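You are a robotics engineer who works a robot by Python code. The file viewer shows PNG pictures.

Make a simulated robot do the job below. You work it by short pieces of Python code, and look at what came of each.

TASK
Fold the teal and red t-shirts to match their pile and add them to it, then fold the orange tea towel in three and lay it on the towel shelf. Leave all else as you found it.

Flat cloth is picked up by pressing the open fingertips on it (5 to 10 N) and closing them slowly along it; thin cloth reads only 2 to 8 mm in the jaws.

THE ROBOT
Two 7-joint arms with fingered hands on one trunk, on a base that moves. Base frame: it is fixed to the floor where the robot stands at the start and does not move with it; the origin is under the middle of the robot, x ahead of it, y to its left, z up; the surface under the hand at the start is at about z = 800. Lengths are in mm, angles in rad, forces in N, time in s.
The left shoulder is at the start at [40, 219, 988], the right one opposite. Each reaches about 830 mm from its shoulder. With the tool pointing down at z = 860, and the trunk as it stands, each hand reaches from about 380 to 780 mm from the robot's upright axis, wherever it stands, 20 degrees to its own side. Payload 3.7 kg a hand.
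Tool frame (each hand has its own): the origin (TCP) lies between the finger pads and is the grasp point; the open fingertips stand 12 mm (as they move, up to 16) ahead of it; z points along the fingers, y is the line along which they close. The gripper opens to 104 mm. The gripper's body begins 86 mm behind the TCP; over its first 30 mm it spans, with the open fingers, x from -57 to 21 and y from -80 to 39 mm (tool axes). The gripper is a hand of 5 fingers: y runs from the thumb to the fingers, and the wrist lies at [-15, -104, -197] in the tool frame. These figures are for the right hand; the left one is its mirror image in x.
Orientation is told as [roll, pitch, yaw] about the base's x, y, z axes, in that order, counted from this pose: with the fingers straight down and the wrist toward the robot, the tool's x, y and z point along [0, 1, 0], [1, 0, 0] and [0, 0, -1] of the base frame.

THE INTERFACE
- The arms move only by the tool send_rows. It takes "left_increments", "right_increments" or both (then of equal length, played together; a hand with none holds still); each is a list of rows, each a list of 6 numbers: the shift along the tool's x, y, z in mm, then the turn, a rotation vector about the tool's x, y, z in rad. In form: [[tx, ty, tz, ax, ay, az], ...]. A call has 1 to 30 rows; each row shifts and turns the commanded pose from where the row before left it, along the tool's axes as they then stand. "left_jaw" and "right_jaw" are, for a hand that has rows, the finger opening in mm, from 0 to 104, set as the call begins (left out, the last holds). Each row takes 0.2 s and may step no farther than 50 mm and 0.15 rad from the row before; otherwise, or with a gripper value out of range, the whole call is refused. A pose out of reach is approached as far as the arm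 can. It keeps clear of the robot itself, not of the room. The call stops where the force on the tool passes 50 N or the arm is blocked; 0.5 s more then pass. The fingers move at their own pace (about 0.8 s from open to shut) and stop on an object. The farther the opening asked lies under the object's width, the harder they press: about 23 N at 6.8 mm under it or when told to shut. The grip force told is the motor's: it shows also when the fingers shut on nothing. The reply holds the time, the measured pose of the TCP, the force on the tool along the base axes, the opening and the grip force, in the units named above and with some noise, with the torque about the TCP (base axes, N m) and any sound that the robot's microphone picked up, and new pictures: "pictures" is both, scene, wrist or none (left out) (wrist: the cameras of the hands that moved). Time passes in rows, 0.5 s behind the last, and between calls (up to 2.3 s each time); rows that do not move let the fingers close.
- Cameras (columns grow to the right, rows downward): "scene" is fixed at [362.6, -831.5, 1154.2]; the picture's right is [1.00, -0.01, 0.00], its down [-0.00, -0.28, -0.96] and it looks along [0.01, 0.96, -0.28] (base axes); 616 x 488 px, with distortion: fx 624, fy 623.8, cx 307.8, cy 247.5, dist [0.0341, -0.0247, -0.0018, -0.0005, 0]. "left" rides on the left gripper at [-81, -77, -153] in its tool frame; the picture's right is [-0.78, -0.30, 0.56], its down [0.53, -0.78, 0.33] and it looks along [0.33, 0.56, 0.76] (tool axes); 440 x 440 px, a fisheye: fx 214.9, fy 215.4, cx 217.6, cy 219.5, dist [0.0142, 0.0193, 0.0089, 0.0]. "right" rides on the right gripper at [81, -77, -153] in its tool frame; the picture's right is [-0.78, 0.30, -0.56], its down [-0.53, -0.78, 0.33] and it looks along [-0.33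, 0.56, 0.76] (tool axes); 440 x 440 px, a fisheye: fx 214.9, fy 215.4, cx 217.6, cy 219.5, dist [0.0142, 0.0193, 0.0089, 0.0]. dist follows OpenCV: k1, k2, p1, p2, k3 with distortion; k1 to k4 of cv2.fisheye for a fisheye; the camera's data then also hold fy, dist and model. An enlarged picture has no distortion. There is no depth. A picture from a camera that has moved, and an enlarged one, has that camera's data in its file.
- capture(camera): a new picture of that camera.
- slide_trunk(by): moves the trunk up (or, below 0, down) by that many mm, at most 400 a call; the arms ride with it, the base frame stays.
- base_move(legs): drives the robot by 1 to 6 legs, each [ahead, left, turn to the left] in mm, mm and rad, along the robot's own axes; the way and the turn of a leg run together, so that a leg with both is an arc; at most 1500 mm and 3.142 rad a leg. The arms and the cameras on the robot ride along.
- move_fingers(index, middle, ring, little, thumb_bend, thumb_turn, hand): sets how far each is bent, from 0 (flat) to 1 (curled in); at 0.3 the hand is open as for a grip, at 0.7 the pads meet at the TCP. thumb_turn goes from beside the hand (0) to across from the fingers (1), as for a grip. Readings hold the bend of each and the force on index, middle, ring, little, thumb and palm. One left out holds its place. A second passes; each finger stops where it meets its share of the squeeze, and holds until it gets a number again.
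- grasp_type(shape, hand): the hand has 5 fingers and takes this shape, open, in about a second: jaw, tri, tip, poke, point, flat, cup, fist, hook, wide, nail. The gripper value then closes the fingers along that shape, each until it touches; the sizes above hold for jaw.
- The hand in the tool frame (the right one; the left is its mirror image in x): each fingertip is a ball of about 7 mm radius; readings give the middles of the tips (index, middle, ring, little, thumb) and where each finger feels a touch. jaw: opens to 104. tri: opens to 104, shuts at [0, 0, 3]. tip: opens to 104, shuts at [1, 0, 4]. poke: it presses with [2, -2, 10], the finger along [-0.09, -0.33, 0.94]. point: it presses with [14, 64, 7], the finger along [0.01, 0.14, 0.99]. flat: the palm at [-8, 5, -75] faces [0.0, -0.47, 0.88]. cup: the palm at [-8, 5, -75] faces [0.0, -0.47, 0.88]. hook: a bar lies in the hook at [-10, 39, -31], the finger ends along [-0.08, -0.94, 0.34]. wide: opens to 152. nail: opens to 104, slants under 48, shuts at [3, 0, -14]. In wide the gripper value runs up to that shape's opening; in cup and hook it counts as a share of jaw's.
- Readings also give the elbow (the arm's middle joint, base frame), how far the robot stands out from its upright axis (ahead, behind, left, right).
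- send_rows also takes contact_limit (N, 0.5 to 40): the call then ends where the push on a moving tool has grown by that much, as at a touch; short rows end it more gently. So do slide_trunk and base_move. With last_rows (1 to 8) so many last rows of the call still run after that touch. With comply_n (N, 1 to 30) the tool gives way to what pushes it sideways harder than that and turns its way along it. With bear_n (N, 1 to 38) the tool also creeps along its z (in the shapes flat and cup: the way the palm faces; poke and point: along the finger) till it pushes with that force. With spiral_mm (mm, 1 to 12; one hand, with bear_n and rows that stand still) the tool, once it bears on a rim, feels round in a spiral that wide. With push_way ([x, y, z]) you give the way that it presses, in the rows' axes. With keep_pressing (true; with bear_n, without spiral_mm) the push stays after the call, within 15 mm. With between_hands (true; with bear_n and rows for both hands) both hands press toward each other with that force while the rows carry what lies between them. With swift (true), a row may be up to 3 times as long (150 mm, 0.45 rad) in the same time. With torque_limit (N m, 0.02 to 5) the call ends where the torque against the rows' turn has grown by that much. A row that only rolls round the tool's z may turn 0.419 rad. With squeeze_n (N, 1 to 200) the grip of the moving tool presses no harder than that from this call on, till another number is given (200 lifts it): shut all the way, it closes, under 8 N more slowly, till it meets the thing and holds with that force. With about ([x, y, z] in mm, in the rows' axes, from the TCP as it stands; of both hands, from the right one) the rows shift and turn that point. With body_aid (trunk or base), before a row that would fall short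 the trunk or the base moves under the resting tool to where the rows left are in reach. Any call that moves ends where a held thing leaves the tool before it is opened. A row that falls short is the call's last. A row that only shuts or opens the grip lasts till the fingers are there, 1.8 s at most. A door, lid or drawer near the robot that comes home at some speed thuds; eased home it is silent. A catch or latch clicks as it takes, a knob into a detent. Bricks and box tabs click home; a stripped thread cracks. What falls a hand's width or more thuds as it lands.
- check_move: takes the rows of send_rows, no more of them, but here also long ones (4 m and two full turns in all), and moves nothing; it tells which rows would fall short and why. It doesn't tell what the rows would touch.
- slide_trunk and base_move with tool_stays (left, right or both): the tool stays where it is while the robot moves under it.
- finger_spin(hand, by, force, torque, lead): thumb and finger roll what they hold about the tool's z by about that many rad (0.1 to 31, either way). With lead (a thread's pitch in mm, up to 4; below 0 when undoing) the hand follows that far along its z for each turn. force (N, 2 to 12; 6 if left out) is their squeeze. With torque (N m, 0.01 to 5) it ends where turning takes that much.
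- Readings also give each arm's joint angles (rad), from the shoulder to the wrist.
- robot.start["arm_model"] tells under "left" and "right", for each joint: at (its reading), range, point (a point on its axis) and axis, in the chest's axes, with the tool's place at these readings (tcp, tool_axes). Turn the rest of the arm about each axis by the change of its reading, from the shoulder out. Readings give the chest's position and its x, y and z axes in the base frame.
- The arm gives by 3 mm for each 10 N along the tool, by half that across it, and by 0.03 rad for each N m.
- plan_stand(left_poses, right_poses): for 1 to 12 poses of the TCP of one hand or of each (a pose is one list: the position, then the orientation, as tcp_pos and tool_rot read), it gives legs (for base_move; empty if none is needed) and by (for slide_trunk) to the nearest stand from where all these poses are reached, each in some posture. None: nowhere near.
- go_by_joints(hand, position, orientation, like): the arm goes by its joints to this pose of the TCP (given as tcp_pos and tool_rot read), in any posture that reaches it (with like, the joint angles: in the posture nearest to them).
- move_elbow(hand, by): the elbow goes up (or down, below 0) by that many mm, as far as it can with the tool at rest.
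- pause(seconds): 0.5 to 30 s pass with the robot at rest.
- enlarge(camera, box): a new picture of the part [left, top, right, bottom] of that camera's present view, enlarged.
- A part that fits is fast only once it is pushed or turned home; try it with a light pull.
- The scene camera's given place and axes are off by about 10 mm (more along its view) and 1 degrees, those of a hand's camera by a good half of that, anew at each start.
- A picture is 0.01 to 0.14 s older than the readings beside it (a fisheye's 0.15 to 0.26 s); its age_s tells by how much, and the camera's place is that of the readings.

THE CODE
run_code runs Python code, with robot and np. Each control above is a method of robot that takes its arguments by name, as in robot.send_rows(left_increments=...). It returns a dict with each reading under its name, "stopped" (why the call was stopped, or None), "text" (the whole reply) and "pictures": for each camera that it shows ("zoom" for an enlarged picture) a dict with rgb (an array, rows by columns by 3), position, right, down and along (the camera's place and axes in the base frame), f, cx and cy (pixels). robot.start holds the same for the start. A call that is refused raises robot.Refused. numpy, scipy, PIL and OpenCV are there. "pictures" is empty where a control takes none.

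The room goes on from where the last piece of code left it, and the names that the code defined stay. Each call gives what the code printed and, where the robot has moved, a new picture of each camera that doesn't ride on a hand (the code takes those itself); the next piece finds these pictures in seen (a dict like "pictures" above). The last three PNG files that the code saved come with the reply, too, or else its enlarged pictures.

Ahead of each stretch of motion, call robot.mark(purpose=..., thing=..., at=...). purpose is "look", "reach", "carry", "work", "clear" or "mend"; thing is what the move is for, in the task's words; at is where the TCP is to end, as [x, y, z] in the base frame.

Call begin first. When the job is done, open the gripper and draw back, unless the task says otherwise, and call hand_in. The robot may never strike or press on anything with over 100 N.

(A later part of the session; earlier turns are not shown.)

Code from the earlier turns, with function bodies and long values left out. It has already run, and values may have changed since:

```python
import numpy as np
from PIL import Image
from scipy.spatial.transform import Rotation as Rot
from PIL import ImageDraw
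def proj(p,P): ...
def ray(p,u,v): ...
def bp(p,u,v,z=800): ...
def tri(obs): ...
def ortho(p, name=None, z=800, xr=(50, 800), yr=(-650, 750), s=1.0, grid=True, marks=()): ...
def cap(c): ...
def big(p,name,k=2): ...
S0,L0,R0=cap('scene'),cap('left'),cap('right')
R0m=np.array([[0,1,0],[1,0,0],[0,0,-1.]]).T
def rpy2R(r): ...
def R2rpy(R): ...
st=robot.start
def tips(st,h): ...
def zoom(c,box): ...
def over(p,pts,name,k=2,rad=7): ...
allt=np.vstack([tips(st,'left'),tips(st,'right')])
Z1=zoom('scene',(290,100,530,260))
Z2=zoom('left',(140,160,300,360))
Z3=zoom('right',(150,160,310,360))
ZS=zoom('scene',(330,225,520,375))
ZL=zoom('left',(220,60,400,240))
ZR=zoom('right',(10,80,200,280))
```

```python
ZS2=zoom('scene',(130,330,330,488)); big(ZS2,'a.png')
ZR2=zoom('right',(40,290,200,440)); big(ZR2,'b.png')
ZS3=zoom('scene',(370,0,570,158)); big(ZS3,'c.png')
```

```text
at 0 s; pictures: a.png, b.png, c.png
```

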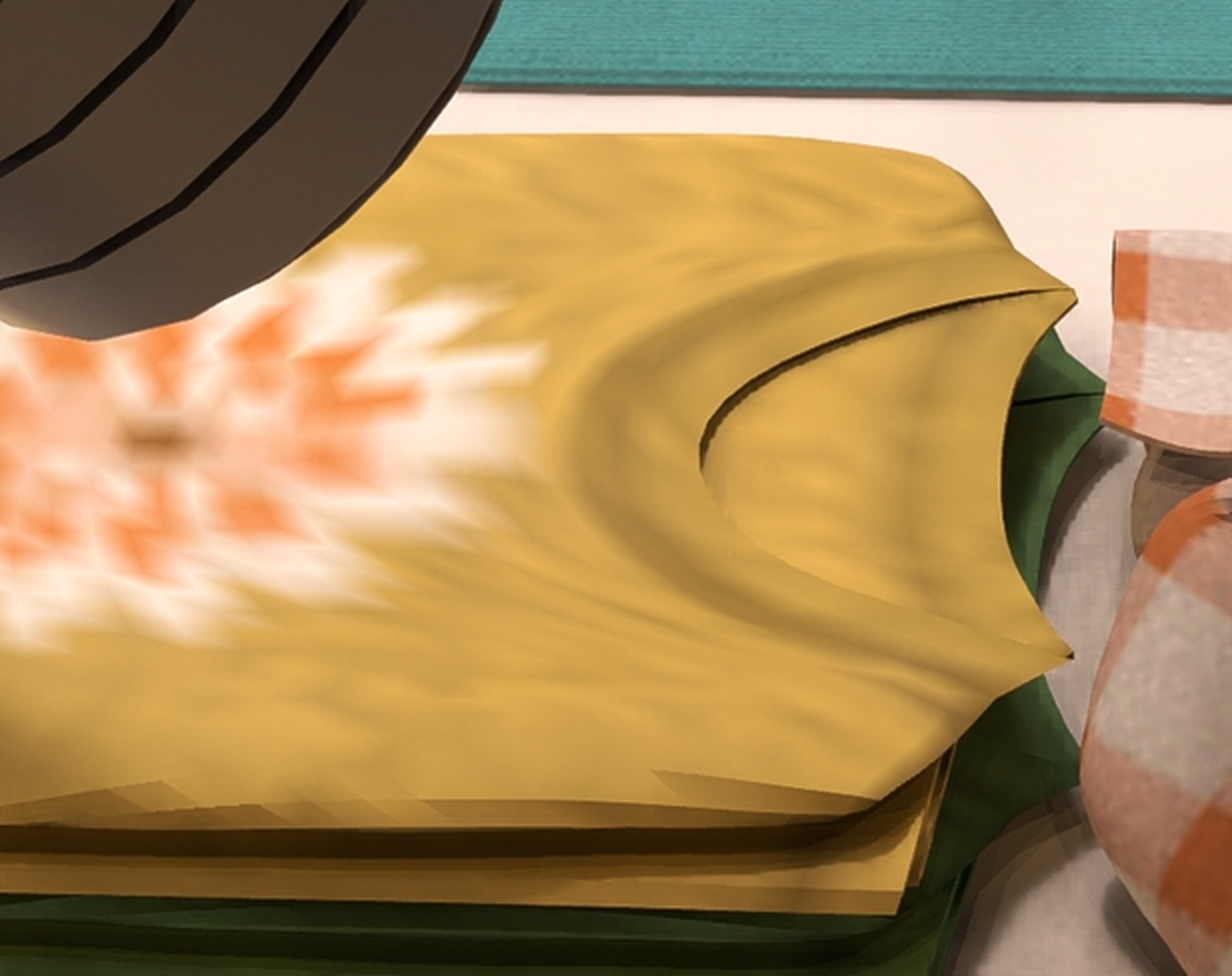

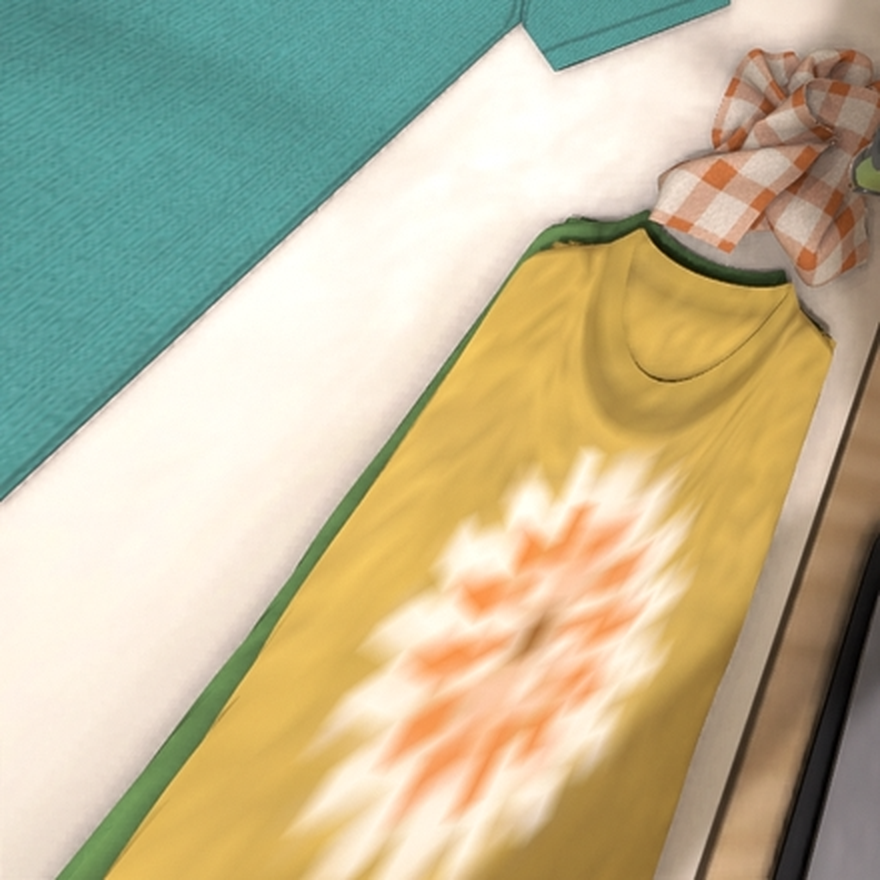

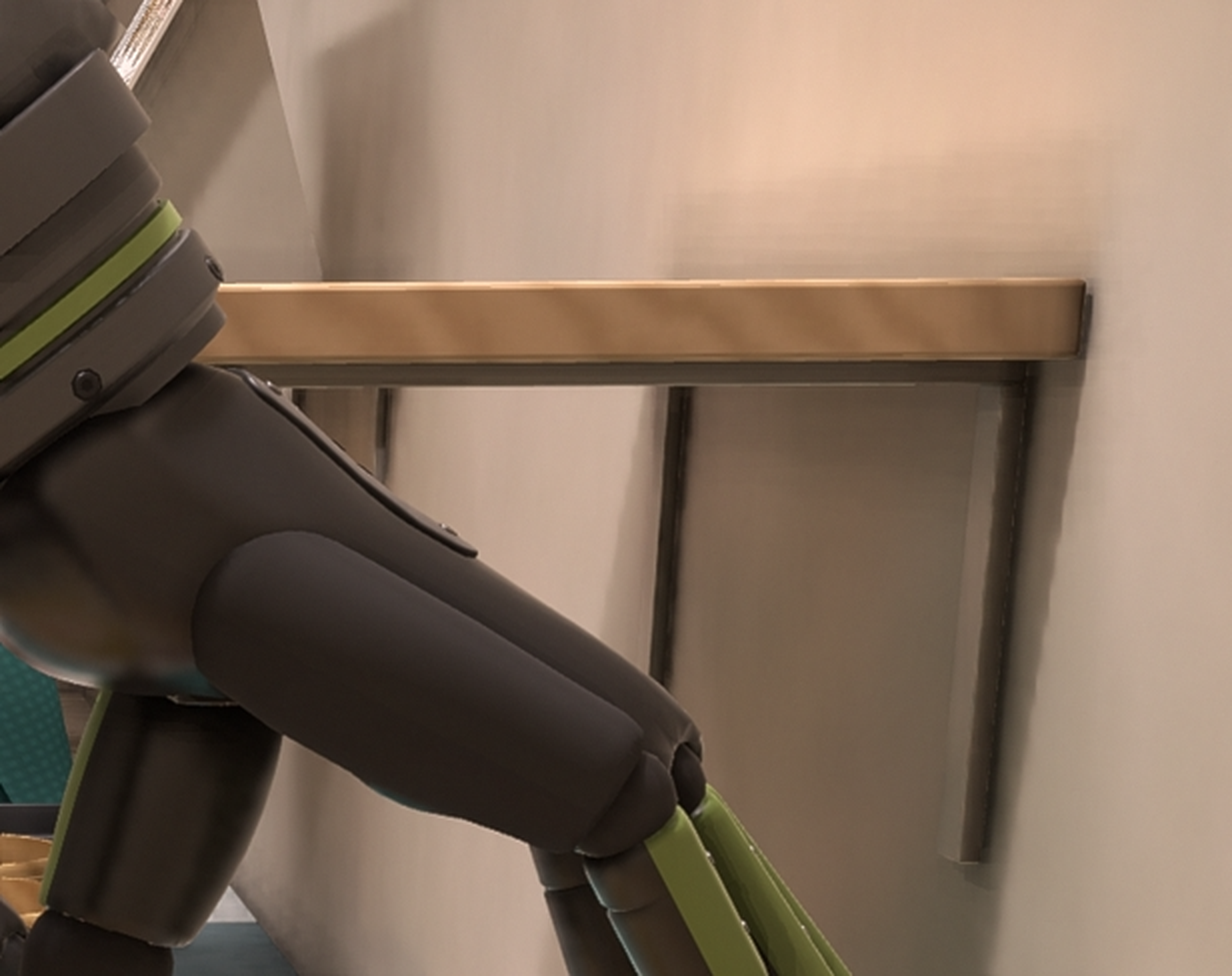

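```python
from scipy.optimize import least_squares
CAL={'scene':np.zeros(6),'left':np.zeros(6),'right':np.zeros(6)}
def corr(p,c,cal=None):
    d=(CAL if cal is None else cal)[c]
    A=np.array([p['right'],p['down'],p['along']]).T
    U,_,Vt=np.linalg.svd(A); A=U@Vt
    q=dict(p); q['position']=np.array(p['position'])+A@d[:3]
    B=A@Rot.from_rotvec(d[3:]).as_matrix()
    q['right'],q['down'],q['along']=B.T
    return q
def h2(u,v): return ((u+.5)/2-.5-.25,(v+.5)/2-.5-.25)
tl,tr=tips(st,'left'),tips(st,'right')
KN=[(Z1,'scene',h2(390,675),tr[4],1.5),(Z1,'scene',h2(125,620),tl[4],1.5),(Z1,'scene',h2(1122,605),tr[3],2),(Z1,'scene',h2(495,618),tl[:2].mean(0),2.5),
 (Z2,'left',h2(392,185),tl[0],2),(Z2,'left',h2(338,226),tl[1],2),(Z2,'left',h2(286,252),tl[2],2),(Z2,'left',h2(550,705),tl[4],2),
 (Z3,'right',h2(428,170),tr[0],2),(Z3,'right',h2(472,205),tr[1],2),(Z3,'right',h2(523,229),tr[2],2),(Z3,'right',h2(287,632),tr[4],2)]
FE={'colL':([(ZS,'scene',h2(1008,374)),(ZL,'left',h2(67,577)),(ZR,'right',h2(284,177))],3),
    'colR':([(ZS,'scene',h2(1124,551)),(ZL,'left',h2(254,445)),(ZR,'right',h2(483,328))],3),
    'shR':([(ZS,'scene',h2(1025,732)),(ZL,'left',h2(528,348)),(ZR,'right',h2(574,476))],3),
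    'pitR':([(ZS,'scene',h2(222,786)),(ZR,'right',h2(398,714)),(ZR2,'right',h2(523,24))],3),
    'slR':([(ZS,'scene',h2(147,857)),(ZR,'right',h2(444,778)),(ZR2,'right',h2(556,71))],3),
    'pitL':([(ZS,'scene',h2(168,210)),(Z2,'left',h2(403,524))],3),
    'ycL':([(ZS2,'scene',h2(1075,292)),(ZR2,'right',h2(643,229))],None),
    'ycR':([(ZS2,'scene',h2(1073,657)),(ZR2,'right',h2(791,284))],None),
    'flower':([(ZS2,'scene',h2(160,438)),(ZR2,'right',h2(531,637))],None),
    'tw':([(ZS2,'scene',h2(1114,232)),(ZR2,'right',h2(651,218))],None),
    'brk':([(ZS3,'scene',h2(960,862)),(L0,'left',h2(263,128))],None),
   }
def bundle(zprior=(800,15)):
    names=list(FE); X0=[tri([(o[0],*o[2]) for o in FE[n][0]])[0] for n in names]
    def res(x,show=False):
        cal={'scene':x[:6],'left':x[6:12],'right':x[12:18]}; zt=x[18]; X=x[19:].reshape(-1,3); r=[]
        r+=list(x[:3]/[7,7,12])+list(x[3:6]/0.015)
        for k in (6,12): r+=list(x[k:k+3]/4)+list(x[k+3:k+6]/0.009)
        r.append((zt-zprior[0])/zprior[1])
        for p,c,uv,P,s in KN:
            q=corr(p,c,cal); e=(proj(q,P)-uv)/p['f']*np.linalg.norm(P-q['position'])/s; r+=list(e)
            if show: print('kn',c,np.round(e,1))
        for n,P in zip(names,X):
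            for p,c,uv in FE[n][0]:
                q=corr(p,c,cal); e=(proj(q,P)-uv)/p['f']*np.linalg.norm(P-q['position'])/1.0; r+=list(e)
                if show: print(n,c,np.round(e,1),np.round(P))
            if FE[n][1] is not None: r.append((P[2]-zt-FE[n][1])/1.5)
        return np.array(r)
    s=least_squares(res,np.r_[np.zeros(18),800,np.ravel(X0)],x_scale=np.r_[[5]*3,[.01]*3,[5]*3,[.01]*3,[5]*3,[.01]*3,5,[5]*3*len(X0)],loss='soft_l1',f_scale=2)
    res(s.x,True); x=s.x
    CAL.update({'scene':x[:6],'left':x[6:12],'right':x[12:18]}); print({k:np.round(v,3) for k,v in CAL.items()},'table',x[18])
    return dict(zip(names,x[19:].reshape(-1,3)))
PT=bundle()
WL=zoom('left',(0,0,440,440)); WR=zoom('right',(0,0,440,440)); big(WL,'a.png'); big(WR,'b.png'); print(WL['f'],WR['f'])
```

```text
kn scene [-0.7  2.2]
kn scene [2.5 5.5]
kn scene [1.6 2.1]
kn scene [1.5 4.2]
kn left [-5.7  7.6]
kn left [-4.7  7.3]
kn left [-6.1  6.9]
kn left [-8.1  8.6]
kn right [18.4 -9.2]
kn right [19.2 -8.7]
kn right [21.2 -7.8]
kn right [17.1  1.4]
colL scene [-15.8 -15. ] [638.  78. 846.]
colL left [ 9.4 -9.9] [638.  78. 846.]
colL right [-1802.7 -1718.2] [638.  78. 846.]
colR scene [-1.5  1.3] [653. -12. 821.]
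colR left [0.7 0.1] [653. -12. 821.]
colR right [  1.1 -41.8] [653. -12. 821.]
shR scene [-19.2 -19.3] [590. -94. 837.]
shR left [-1324.1 -1229.8] [590. -94. 837.]
shR right [ -8.  -32.6] [590. -94. 837.]
pitR scene [-1.9  1.4] [ 447. -125.  819.]
pitR right [ 0.1 -4.1] [ 447. -125.  819.]
pitR right [-1.  -4.6] [ 447. -125.  819.]
slR scene [-1.4  0.7] [ 431. -154.  820.]
slR right [-0.1 -0.7] [ 431. -154.  820.]
slR right [-0.2 -0.7] [ 431. -154.  820.]
pitL scene [1.9 0.6] [471. 227. 824.]
pitL left [-2.5 10. ] [471. 227. 824.]
ycL scene [ 1.5 -1. ] [ 377. -237.  840.]
ycL right [1.6 9.5] [ 377. -237.  840.]
ycR scene [ 0.9 -0.2] [ 375. -337.  834.]
ycR right [18.1 13.3] [ 375. -337.  834.]
flower scene [ 26.1 -57.7] [ 259. -275.  896.]
flower right [-1626.2 -1694.4] [ 259. -275.  896.]
tw scene [ 1.4 -1.1] [ 383. -237.  851.]
tw right [2.4 8.3] [ 383. -237.  851.]
brk scene [0.5 0.8] [ 712.  127. 1040.]
brk left [-14.4  -1.3] [ 712.  127. 1040.]
{'scene': array([ 7.2550e+00,  3.3500e-01,  1.0414e+01, -5.0000e-03,  1.0000e-03,
       -4.0000e-03]), 'left': array([ 1.0484e+01, -1.2114e+01,  1.5941e+01,  1.0000e-03, -9.0000e-03,
       -1.0000e-03]), 'right': array([-3.2732e+01,  2.1992e+01,  3.4748e+01,  1.0000e-02,  2.0000e-03,
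       -1.0000e-03])} table 818.3845017723384
102.6 102.6
at 0 s; pictures: a.png, b.png
```

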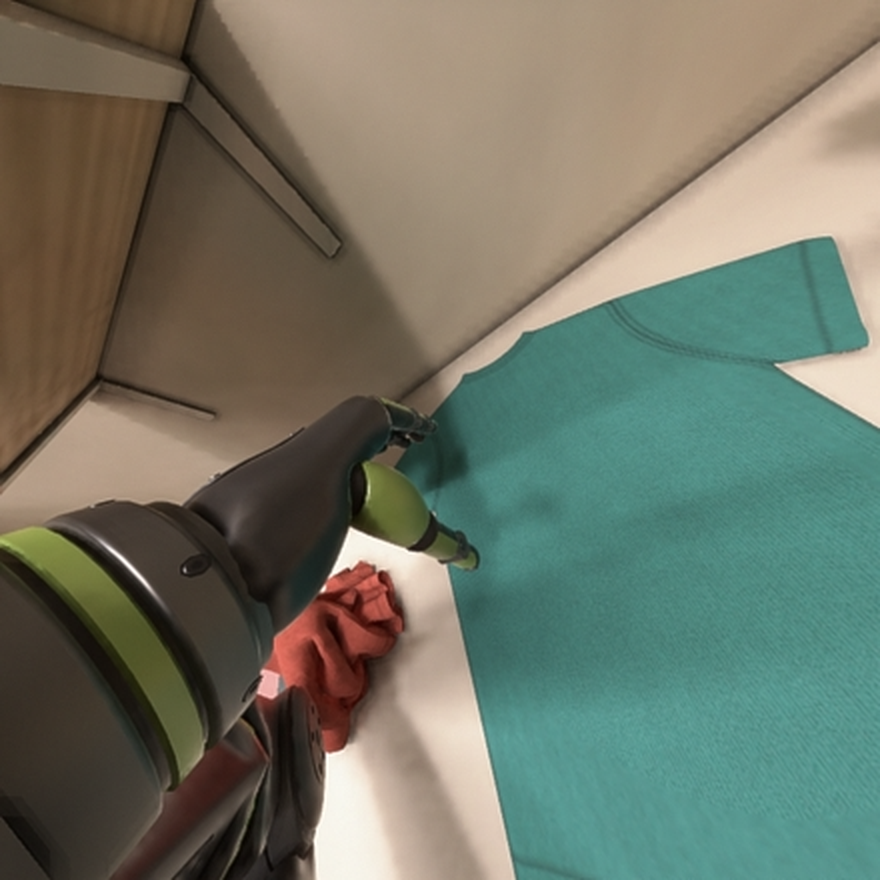

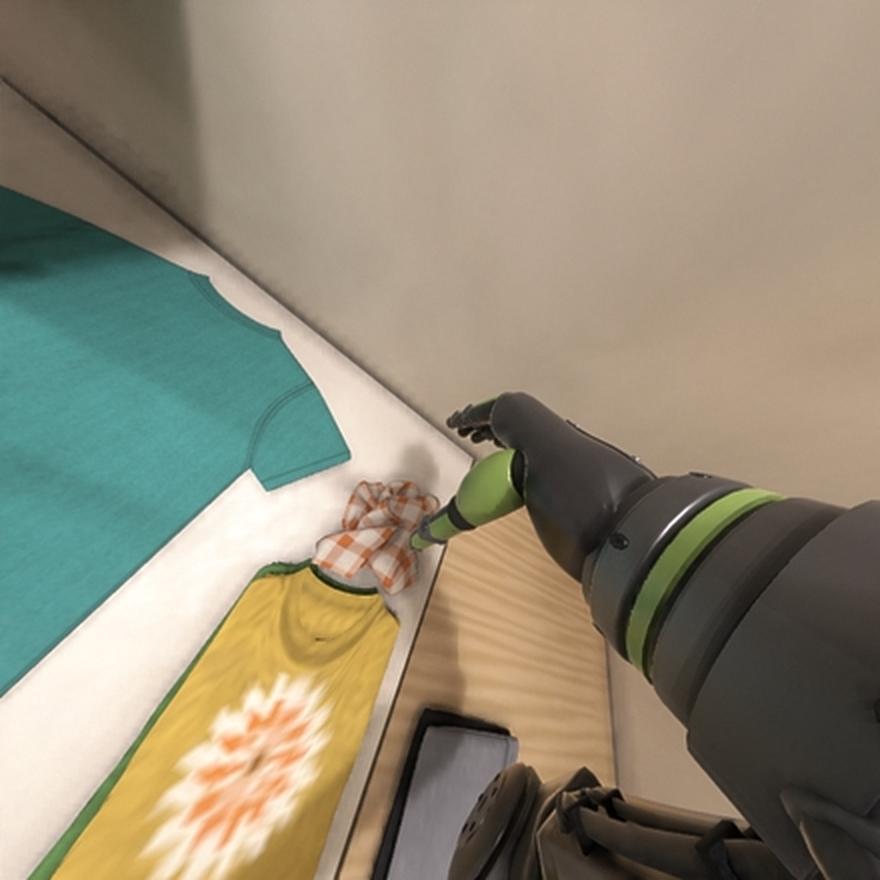

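```python
def proj(p,P):
    P=np.asarray(P,float); sh=P.shape[:-1]; P=P.reshape(-1,3)-np.array(p['position'])
    x=P@np.array(p['right']); y=P@np.array(p['down']); z=P@np.array(p['along'])
    d=p.get('dist',None); fy=p.get('fy',p['f'])
    if p.get('model')=='fisheye':
        r=np.hypot(x,y); th=np.arctan2(r,z)
        thd=th*(1+d[0]*th**2+d[1]*th**4+d[2]*th**6+d[3]*th**8)
        u=p['f']*thd*x/(r+1e-9)+p['cx']; v=fy*thd*y/(r+1e-9)+p['cy']
        bad=th>1.25
    else:
        a=x/z;b=y/z;r2=a*a+b*b
        bad=(z<1)
        if d is None: d=np.zeros(5)
        else: bad=bad|(r2>1)
        k=1+d[0]*r2+d[1]*r2**2+d[4]*r2**3
        u=p['f']*(a*k+2*d[2]*a*b+d[3]*(r2+2*a*a))+p['cx']; v=fy*(b*k+d[2]*(r2+2*b*b)+2*d[3]*a*b)+p['cy']
    u[bad]=-1e3;v[bad]=-1e3
    return np.stack([u,v],-1).reshape(sh+(2,))
def h2(u,v): return (u/2-.5,v/2-.5)
PT=bundle()
ortho(corr(S0,'scene'),'os.png',z=805);ortho(corr(WL,'left'),'ol.png',z=805,xr=(0,800));ortho(corr(WR,'right'),'or.png',z=805,xr=(0,800))
```

```text
kn scene [-0.6 -0.7]
kn scene [0.4 0.1]
kn scene [ 0.2 -0.1]
kn scene [-0.4  0.6]
kn left [0.2 1.1]
kn left [1.2 0.6]
kn left [-0. -0.]
kn left [-1.4 -0.5]
kn right [0.1 0.2]
kn right [-0.2 -0.1]
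kn right [0.1 0.4]
kn right [ 0.7 -0.6]
colL scene [ 0.4 -0.3] [673. 108. 807.]
colL left [0.  0.3] [673. 108. 807.]
colL right [-0.   0.2] [673. 108. 807.]
colR scene [ 0.8 -0.1] [666.  -4. 807.]
colR left [ 0.5 -0.1] [666.  -4. 807.]
colR right [-0.6 -0.1] [666.  -4. 807.]
shR scene [-1.7  0.2] [613. -97. 807.]
shR left [-0.5 -0.3] [613. -97. 807.]
shR right [ 0.7 -0.2] [613. -97. 807.]
pitR scene [-0.5 -0. ] [ 451. -118.  807.]
pitR right [0.7 0.2] [ 451. -118.  807.]
pitR right [-0.6 -0.4] [ 451. -118.  807.]
slR scene [0.1 0.5] [ 434. -151.  808.]
slR right [-0. -0.] [ 434. -151.  808.]
slR right [-0.1  0. ] [ 434. -151.  808.]
pitL scene [-0.1 -0.2] [476. 248. 807.]
pitL left [ 0.  -0.1] [476. 248. 807.]
ycL scene [0.5 0. ] [ 374. -245.  834.]
ycL right [-0.1  0.3] [ 374. -245.  834.]
ycR scene [0. 0.] [ 371. -349.  831.]
ycR right [-0.  0.] [ 371. -349.  831.]
flower scene [-0.3 -0.1] [ 228. -293.  836.]
flower right [ 0.  -0.1] [ 228. -293.  836.]
tw scene [0.8 0.1] [ 381. -245.  845.]
tw right [-0.2  0.4] [ 381. -245.  845.]
brk scene [-0.   0.1] [ 725.  140. 1031.]
brk left [-0.1 -0.1] [ 725.  140. 1031.]
{'scene': array([ 0.143, -0.628, -2.6  , -0.015,  0.01 ,  0.003]), 'left': array([-2.9540e+00,  8.6700e-01,  1.2461e+01,  0.0000e+00,  1.0000e-03,
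       -7.0000e-03]), 'right': array([ 1.187,  4.284, -2.647, -0.006, -0.005, -0.006])} table 804.0203888842369
at 0 s; pictures: os.png, ol.png, or.png
```

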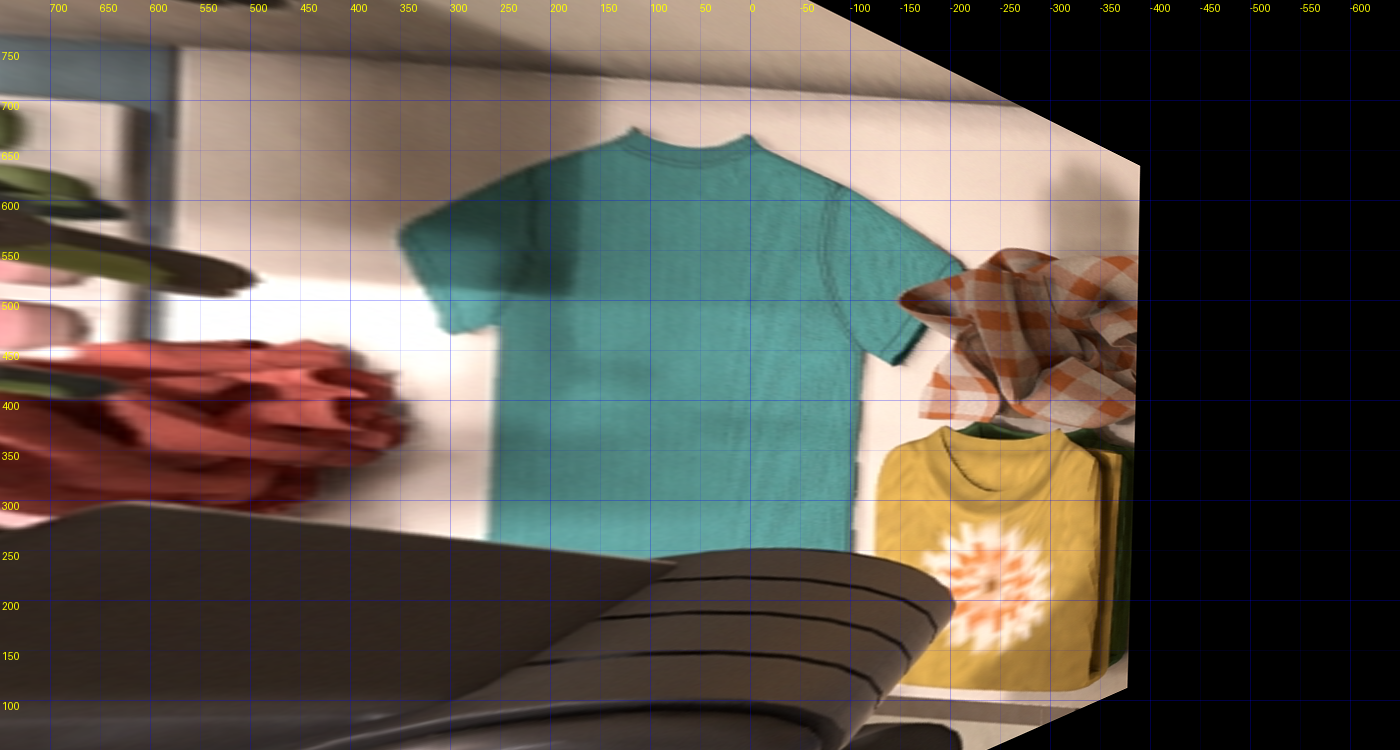

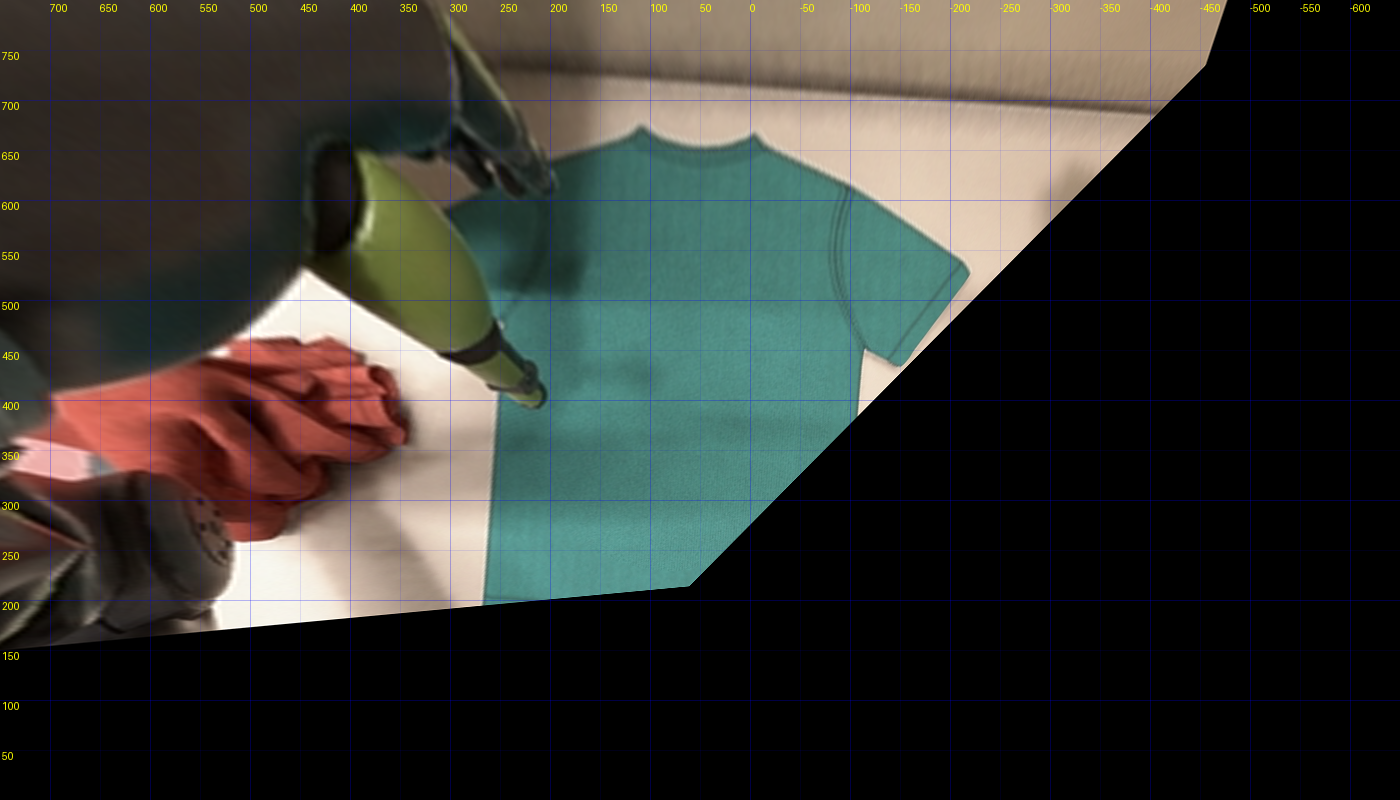

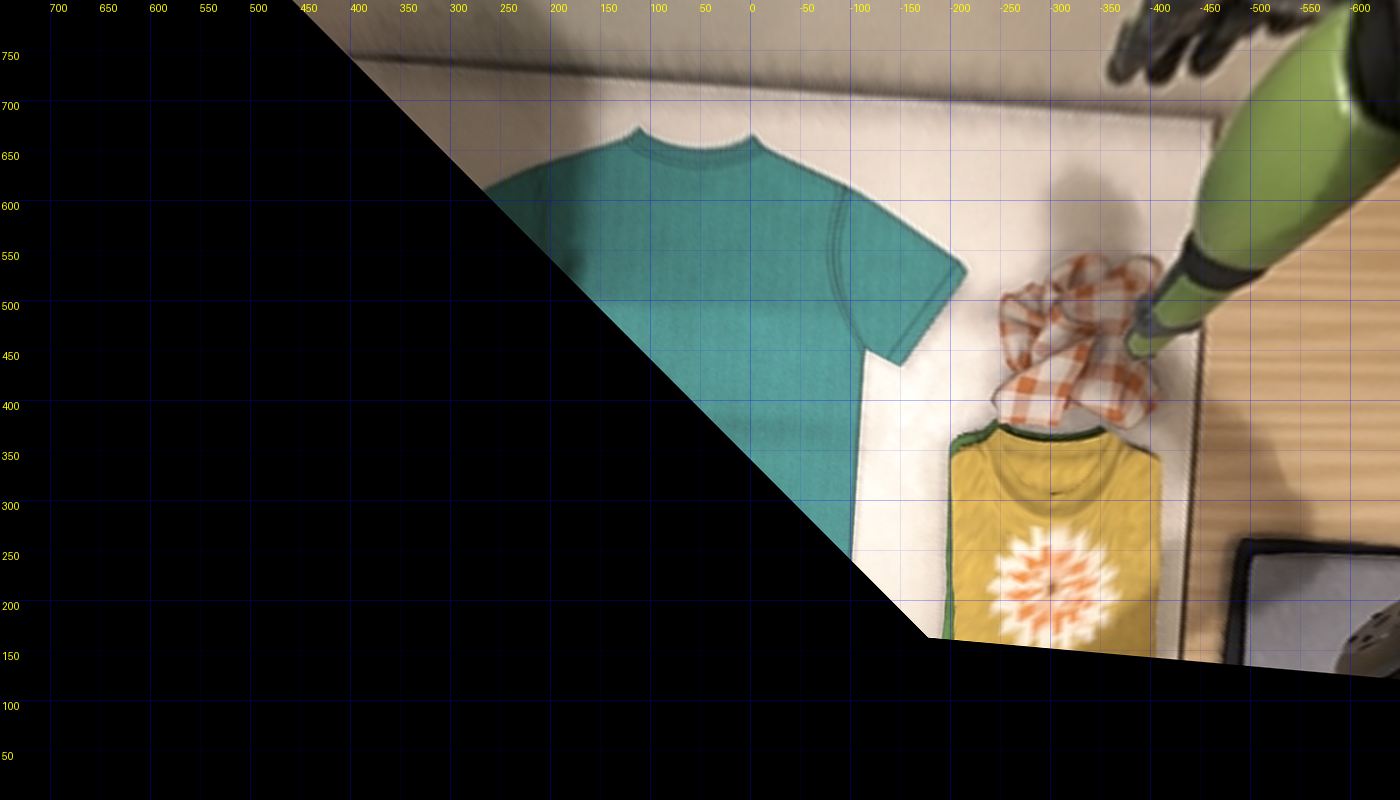

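```python
a=ortho(corr(S0,'scene'),None,z=835,xr=(80,420),yr=(-450,-150),s=2);b=ortho(corr(WR,'right'),None,z=835,xr=(80,420),yr=(-450,-150),s=2)
Image.fromarray(np.hstack([np.array(a),np.array(b)])).save('a.png')
def onplane(p,u,v,n,P0):
    w=ray(p,u,v);o=p['position'];return o+w*((np.array(P0)-o)@n)/(w@n)
# wall line
wa=[bp(corr(WR,'right'),*h2(0,75),804),bp(corr(WR,'right'),*h2(470,458),804),bp(corr(WL,'left'),*h2(880,38),804),bp(corr(WL,'left'),*h2(400,402),804)]
print(np.round(wa))
k=np.polyfit([w[1] for w in wa],[w[0] for w in wa],1); print(k,np.degrees(np.arctan(k[0])))
nw=np.array([1,-k[0],0]);nw/=np.linalg.norm(nw); W0=np.array([k[1],0,804])
q=corr(ZS3,'scene'); print('shelf near end at wall',onplane(q,*h2(1085,280),nw,W0),onplane(q,*h2(1083,358),nw,W0),'brk2',onplane(q,*h2(690,388),nw,W0))
q=corr(WL,'left'); print([np.round(onplane(q,*h2(*uv),nw,W0)) for uv in [(190,66),(186,104),(338,252),(100,378),(214,414),(200,0)]])
ortho(corr(WL,'left'),'b.png',z=1172,xr=(350,800),yr=(-100,800))
```

```text
[[ 747.  406.  804.]
 [ 677. -453.  804.]
 [ 690. -411.  804.]
 [ 731.  257.  804.]]
[7.42586836e-02 7.14941656e+02] 4.246914278918663
shelf near end at wall [ 721.50506957   88.38581008 1170.18811124] [ 721.16420261   83.79554614 1153.08070693] brk2 [ 751.89534487  497.63458546 1142.39216454]
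[array([ 724.,  128., 1147.]), array([ 726.,  149., 1144.]), array([ 725.,  138., 1029.]), array([ 752.,  501., 1145.]), array([ 752.,  502., 1031.]), array([ 722.,   96., 1150.])]
at 0 s; pictures: a.png, b.png
```

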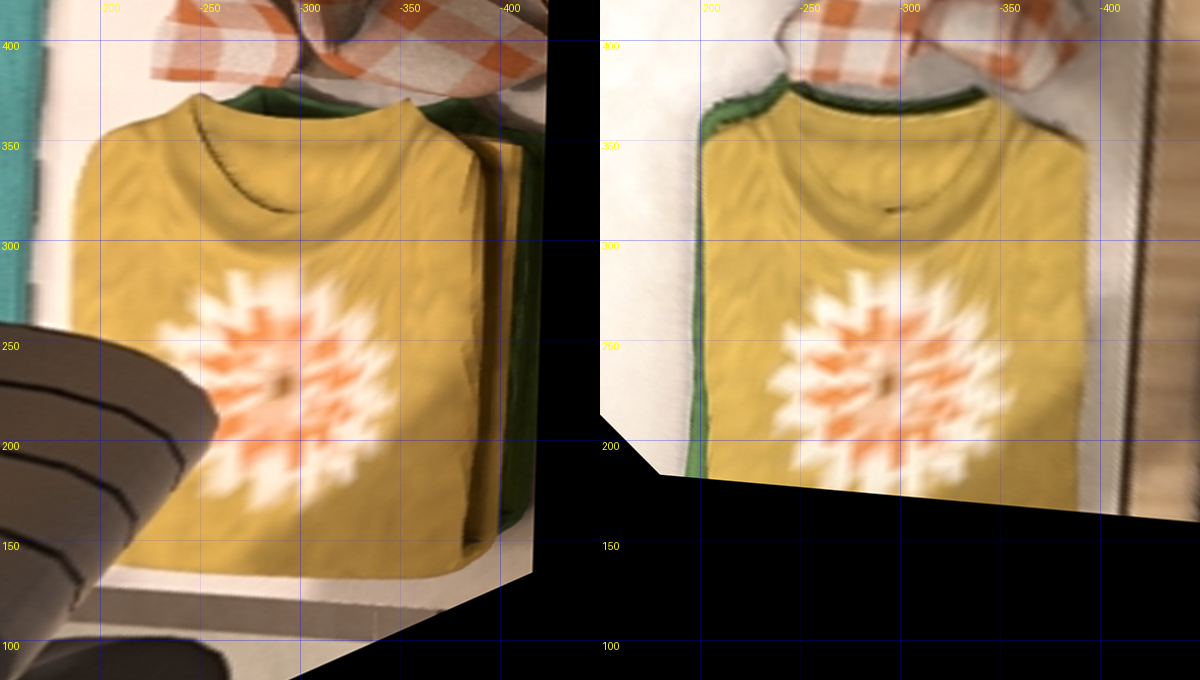

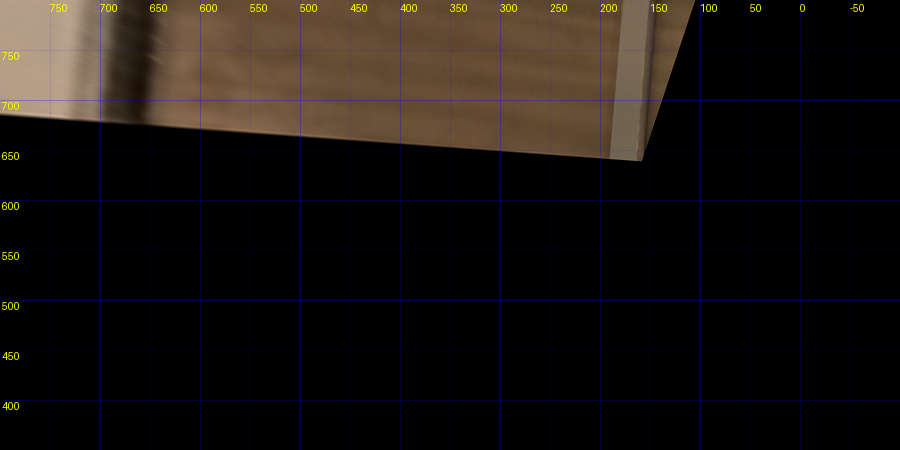

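```python
AM=robot.start['arm_model']
def rotm(a,t):
    a=np.asarray(a,float);a=a/np.linalg.norm(a);K=np.array([[0,-a[2],a[1]],[a[2],0,-a[0]],[-a[1],a[0],0]]);return np.eye(3)+np.sin(t)*K+(1-np.cos(t))*K@K
def fk(h,q):
    m=AM[h];R=np.eye(3);t=np.zeros(3);pts=[];axs=[]
    for i in range(7):
        p=np.array(m['point'][i]);a=np.array(m['axis'][i])
        pts.append(R@p+t);axs.append(R@a)
        Ri=rotm(a,q[i]-m['at'][i]); t=R@(p-Ri@p)+t; R=R@Ri
    return R@np.array(m['tcp'])+t, R@np.array(m['tool_axes']).T, np.array(pts),np.array(axs)
def ik(h,P,R,q0,it=60,lim=0.0):
    q=np.array(q0,float);rg=np.array(AM[h]['range']);lo,hi=rg[:,0]+lim,rg[:,1]-lim
    for k in range(it):
        p,Rr,pts,axs=fk(h,q)
        e=np.r_[(P-p)/200,Rot.from_matrix(R@Rr.T).as_rotvec()]
        if np.linalg.norm(e)<1e-3: break
        J=np.vstack([np.cross(axs,p-pts).T/200,axs.T])
        free=np.ones(7,bool)
        for _ in range(3):
            Jf=J*free; dq=Jf.T@np.linalg.solve(Jf@Jf.T+1e-3*np.eye(6),e)
            bad=((q<=lo+1e-6)&(dq<0))|((q>=hi-1e-6)&(dq>0))
            if not bad.any(): break
            free&=~bad
        dq*=min(1,0.4/np.abs(dq).max()); q=np.clip(q+dq,lo,hi)
    return q,np.linalg.norm(e)
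for h in ('left','right'):
    p,R,pts,axs=fk(h,AM[h]['at']); print(h,np.linalg.norm(pts[3]-pts[1]),np.linalg.norm(pts[5]-pts[3]), R.T@axs[6], R.T@(pts[5]-p),R.T@(pts[6]-p))
    best=0
    for q3 in np.linspace(0.03,2.5,10):
        q=np.array(AM[h]['at']);q[3]=q3;pts=fk(h,q)[2];print(round(q3,2),round(np.linalg.norm(pts[5]-pts[1])),end='; ')
    print()
PSI=np.radians(-4.25); RT=rotm([0,0,1],PSI)
def T(u,v,z): return RT@np.array([u,v,z],float)
def Tinv(P): return RT.T@np.asarray(P,float)
def ori(yaw,tilt=0,roll=0):
    # yaw in table frame (deg); tilt>0: fingers point more forward (wrist lower/back); roll about hand's forward axis
    return rotm([0,0,1],PSI+np.radians(yaw))@rotm([0,1,0],-np.radians(tilt))@rotm([1,0,0],np.radians(roll))@R0m
def tochest(P,R,stand):
    u,v,hd,zc=stand; Rb=rotm([0,0,1],PSI+np.radians(hd)); o=T(u,v,zc)
    return Rb.T@(P-o),Rb.T@R
def scan(h,P,R,stand,n=25,seed=0):
    Pc,Rc=tochest(P,R,stand); rg=np.array(AM[h]['range']); rs=np.random.RandomState(seed); out=[]
    for i in range(n):
        q0=AM[h]['at'] if i==0 else rg[:,0]+rs.rand(7)*(rg[:,1]-rg[:,0])
        q,e=ik(h,Pc,Rc,q0)
        if e<2e-3: out.append((np.min(np.minimum(q-rg[:,0],rg[:,1]-q)),q,fk(h,q)[2][3]+[0,0,stand[3]]))
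    out.sort(key=lambda a:-a[0]); return out
for zc in (988,1100,1200):
  for nm,h,P,R in [('Rfar0','right',T(525,-160,820),ori(60)),('Rfar1','right',T(525,175,820),ori(90)),('Lnear0','left',T(185,-75,820),ori(-90)),('Lnear1','left',T(185,90,820),ori(-90))]:
    o=scan(h,P,R,(-120,60,0,zc),n=12)
    print(zc,nm,len(o),[(round(a[0],2),np.round(a[1],1).tolist(),np.round(a[2]).tolist()) for a in o[:2]])
```

```text
left 317.81106022289407 293.4924019459448 [ 4.1330000e-05 -6.0178472e-01 -7.9864639e-01] [  15.03168 -104.42419 -197.20516] [  15.04588  -71.30741 -153.34208]
0.03 611; 0.3 609; 0.58 596; 0.85 572; 1.13 537; 1.4 492; 1.68 438; 1.95 376; 2.23 306; 2.5 231; 
right 317.84939830051593 293.523338084044 [-4.1820000e-05  6.0180520e-01  7.9860722e-01] [ -14.9379  -104.406   -197.19924] [ -15.00724  -71.2936  -153.33277]
0.03 611; 0.3 609; 0.58 596; 0.85 572; 1.13 537; 1.4 492; 1.68 438; 1.95 376; 2.23 306; 2.5 231; 
988 Rfar0 4 [(np.float64(0.42), [1.3, 0.4, -0.4, 0.8, 1.1, -1.6, -0.9], [330.0, -321.0, 916.0]), (np.float64(0.29), [1.9, 0.5, -2.3, 0.8, -0.4, 1.0, 2.1], [318.0, -352.0, 1062.0])]
988 Rfar1 0 []
988 Lnear0 6 [(np.float64(0.47), [1.2, 0.1, -1.1, 1.9, 1.2, -1.5, 0.1], [333.0, 223.0, 870.0]), (np.float64(0.35), [2.4, -0.0, -2.2, 1.9, -0.3, 0.2, 2.5], [269.0, 189.0, 1206.0])]
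code10:25: RuntimeWarning: divide by zero encountered in scalar divide
  dq*=min(1,0.4/np.abs(dq).max()); q=np.clip(q+dq,lo,hi)
988 Lnear1 3 [(np.float64(0.25), [1.0, 0.6, -0.8, 2.3, 1.5, -1.5, -0.1], [281.0, 375.0, 854.0]), (np.float64(0.21), [2.4, 0.5, -2.4, 2.3, -0.7, 0.3, 2.5], [245.0, 366.0, 1181.0])]
1100 Rfar0 3 [(np.float64(0.48), [1.1, 0.2, -0.1, 0.8, 0.7, -1.5, -1.1], [319.0, -282.0, 966.0]), (np.float64(0.27), [1.2, -0.1, 1.0, 0.8, -0.3, -1.6, -1.5], [340.0, -194.0, 1003.0])]
1100 Rfar1 0 []
1100 Lnear0 6 [(np.float64(0.55), [1.0, 0.2, -1.3, 1.9, 1.0, -1.3, 0.0], [303.0, 248.0, 927.0]), (np.float64(0.21), [2.1, -0.2, -2.4, 1.9, -2.5, 0.0, -1.8], [314.0, 155.0, 1245.0])]
1100 Lnear1 6 [(np.float64(0.29), [0.8, 0.6, -1.0, 2.2, 1.2, -1.3, -0.3], [232.0, 398.0, 922.0]), (np.float64(0.28), [0.8, 0.7, -1.0, 2.2, 1.2, -1.3, -0.2], [232.0, 398.0, 923.0])]
1200 Rfar0 3 [(np.float64(0.4), [1.0, 0.1, 0.2, 0.4, 0.6, -1.3, -1.4], [320.0, -265.0, 1061.0]), (np.float64(0.4), [1.1, -0.0, 0.9, 0.4, -0.2, -1.3, -1.5], [331.0, -234.0, 1077.0])]
1200 Rfar1 0 []
1200 Lnear0 6 [(np.float64(0.59), [0.8, 0.2, -1.4, 1.8, 0.9, -1.1, -0.1], [277.0, 259.0, 994.0]), (np.float64(0.21), [1.7, -0.1, -2.4, 1.8, -2.4, 0.2, -2.1], [351.0, 169.0, 1230.0])]
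1200 Lnear1 7 [(np.float64(0.44), [0.7, 0.7, -1.2, 2.1, 1.1, -1.1, -0.4], [204.0, 403.0, 1001.0]), (np.float64(0.27), [0.1, 0.1, -0.4, 2.1, 0.7, -1.7, -0.9], [83.0, 249.0, 887.0])]
at 0 s; pictures: none, as the robot has not moved
```

```python
S0c=corr(S0,'scene')
for y in (420,480,540): print(y,onplane(S0c,310,171,np.array([0,1,0]),[0,y,0]))
ST=robot.start
def upd(r):
    global ST
    ST=dict(ST); ST.update({k:v for k,v in r.items() if k not in('pictures',)}); return r
def pose(h): return np.array(ST[h+'_tcp_pos'],float),rpy2R(ST[h+'_tool_rot'])
def show(r,keys=('tcp_pos','tool_rot','contact_force','grip_width','grip_force','joint angles','elbow')):
    print('t',r.get('time_s'),'stopped:',r.get('stopped'),'base',r.get('robot x, y, heading'),'chest',r.get('chest position'))
    for h in ('left','right'):
        if h+'_tcp_pos' in r: print(' ',h,'T',np.round(Tinv(r[h+'_tcp_pos'])).tolist(),*[f"{k}={r.get(h+'_'+k)}" for k in keys])
    tx=[l for l in r['text'].split('\n') if not l.startswith(('left_','right_','time_s','trunk travel','robot x','stands out','chest'))]
    if tx: print('  ',' | '.join(tx))
from scipy.spatial.transform import Slerp
from scipy.interpolate import PchipInterpolator, CubicSpline
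def path(wps,n,ease=True,ts=None):
    # wps: list of (P,R); returns n poses after the first; smooth through the way points
    P=np.array([w[0] for w in wps]); Rs=Rot.from_matrix(np.array([w[1] for w in wps]))
    if ts is None:
        d=np.maximum(np.linalg.norm(np.diff(P,axis=0),axis=1)/50,(Rs[:-1].inv()*Rs[1:]).magnitude()/0.15)+1e-6
        ts=np.r_[0,np.cumsum(d)]
    ts=np.array(ts,float)/ts[-1]
    s=np.arange(1,n+1)/n
    if ease:
        a=min(0.3,2.5/n); vm=1/(1-a)
        s=np.where(s<a,vm*s*s/(2*a),np.where(s>1-a,1-vm*(1-s)**2/(2*a),vm*(s-a/2)))
    s=np.clip(s,0,1)
    pp=PchipInterpolator(ts,P)(s); rr=Slerp(ts,Rs)(s).as_matrix()
    return list(zip(pp,rr))
def torows(start,poses):
    P,R=start; rows=[]
    for p,r in poses:
        rows.append([float(x) for x in np.r_[R.T@(p-P),Rot.from_matrix(R.T@r).as_rotvec()]]); P,R=p,r
    return rows
def plan(L=None,R=None,v=40,w=0.13,n=None,ts=None,ease=True,start=None):
    W={}; 
    for h,x in (('left',L),('right',R)):
        if x is not None: W[h]=[(start or {}).get(h) or pose(h)]+list(x)
    for m in ([n] if n else range(1,200)):
        PP={h:path(W[h],m,ease,ts) for h in W}; rows={h:torows(W[h][0],PP[h]) for h in W}
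        if n or all(np.linalg.norm(r[:3])<=v and np.linalg.norm(r[3:])<=w for h in W for r in rows[h]): break
    return rows,PP
def chk(L=None,R=None,**k):
    rows,PP=plan(L,R,**k); n=len(list(rows.values())[0])
    if n>30: rows,PP=plan(L,R,n=30,**{a:b for a,b in k.items() if a not in('n','v','w')})
    r=robot.check_move(**{h+'_increments':rows[h] for h in rows}); print(n,'rows;',r['text']); return r
def go(L=None,R=None,v=40,w=0.13,n=None,ts=None,ease=True,lj=None,rj=None,quiet=False,hold=0,**kw):
    rows,PP=plan(L,R,v,w,n,ts,ease)
    for h in rows: rows[h]+= [[0.]*6]*hold
    m=len(list(rows.values())[0]); k=int(np.ceil(m/30)); cuts=np.linspace(0,m,k+1).round().astype(int)
    for a,b in zip(cuts[:-1],cuts[1:]):
        args={h+'_increments':rows[h][a:b] for h in rows}
        if lj is not None: args['left_jaw']=lj
        if rj is not None: args['right_jaw']=rj
        r=upd(robot.send_rows(**args,**kw))
        if r['stopped']: break
    if not quiet or r['stopped']: show(r)
    return r
# joint path of the right arm's posture change
stand=(-110,100,0,1120)
o=scan('right',T(500,-160,930),ori(65),stand,n=20)
for a in o: print(round(a[0],2),np.round(a[1],2),np.round(a[2]))
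```

```text
420 [397.5809407  420.         935.04089302]
480 [399.24955883 480.         924.48996327]
540 [400.91817697 540.         913.93903353]
0.44 [ 1.2   0.55 -0.61  0.96  1.38 -1.56 -0.93] [ 301. -376. 1035.]
0.26 [ 1.11  0.39 -0.21  0.96  1.01 -1.75 -1.  ] [ 312. -335. 1008.]
0.2 [ 1.59 -0.2   1.6   0.96 -0.99 -1.76 -1.83] [ 353. -174. 1128.]
0.14 [ 1.45 -0.19  1.29  0.96 -0.69 -1.87 -1.73] [ 352. -179. 1090.]
0.13 [ 1.11  0.22  0.13  0.96  0.65 -1.88 -1.12] [ 324. -291. 1001.]
0.1 [ 1.4  -0.17  1.16  0.96  2.59  1.91  1.47] [ 351. -184. 1074.]
0.08 [ 1.37 -0.15  1.09  0.96  2.67  1.92  1.5 ] [ 350. -188. 1066.]
0.03 [ 1.31 -0.12  0.94  0.96  2.83  1.95  1.57] [ 348. -198. 1050.]
0.0 [1.98 0.01 2.57 0.96 1.25 1.29 1.25] [ 336. -234. 1231.]
at 0 s; pictures: none, as the robot has not moved
```

```python
robot.mark(purpose='reach',thing='teal t-shirt',at=[520,-170,830])
r=upd(robot.base_move(legs=[[-102,15,0],[0,88,-0.072]])); show(r)
r=upd(robot.slide_trunk(by=130)); show(r)
def snap(names=('scene','left','right'),save=True):
    out={}
    for c in names:
        p=cap('scene') if c=='scene' else zoom(c,(0,0,440,440))
        out[c]=corr(p,c)
        if save: big(p,c+'.png')
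    return out
V=snap()
```

```text
t 2.3 stopped: None base [-96.4, 100.6, -0.071] chest [-96.6, 101.6, 987.4]
  left T [351.0, 254.0, 926.0] tcp_pos=[368.7, 227.0, 925.6] tool_rot=[0.001, 0.003, -0.072] contact_force=[-0.9, -0.7, -0.8] grip_width=103.7 grip_force=0.0 joint angles=[1.339, 0.635, -0.771, 2.084, 1.023, -2.012, 1.04] elbow=[231.8, 476.6, 942.0]
  right T [382.0, -185.0, 1018.0] tcp_pos=[367.1, -212.3, 1018.1] tool_rot=[0.0, 0.002, -0.072] contact_force=[1.3, 0.3, 0.9] grip_width=103.9 grip_force=0.1 joint angles=[1.588, 0.878, -0.773, 1.768, -1.913, 1.909, -2.468] elbow=[119.3, -367.8, 1009.2]
t 4.5 stopped: None base [-96.4, 100.6, -0.071] chest [-95.0, 100.3, 1117.3]
  left T [349.0, 253.0, 1055.0] tcp_pos=[367.2, 226.0, 1055.1] tool_rot=[0.0, 0.002, -0.076] contact_force=[-0.4, -0.1, 1.1] grip_width=103.7 grip_force=0.1 joint angles=[1.335, 0.637, -0.771, 2.089, 1.025, -2.012, 1.042] elbow=[226.8, 473.5, 1070.8]
  right T [382.0, -185.0, 1148.0] tcp_pos=[367.2, -213.1, 1147.7] tool_rot=[0.0, 0.0, -0.074] contact_force=[1.0, 0.1, -0.6] grip_width=103.9 grip_force=0.0 joint angles=[1.585, 0.88, -0.77, 1.772, -1.913, 1.909, -2.468] elbow=[116.5, -369.7, 1137.3]
at 4 s; pictures: scene, scene.png, left.png, right.png
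```

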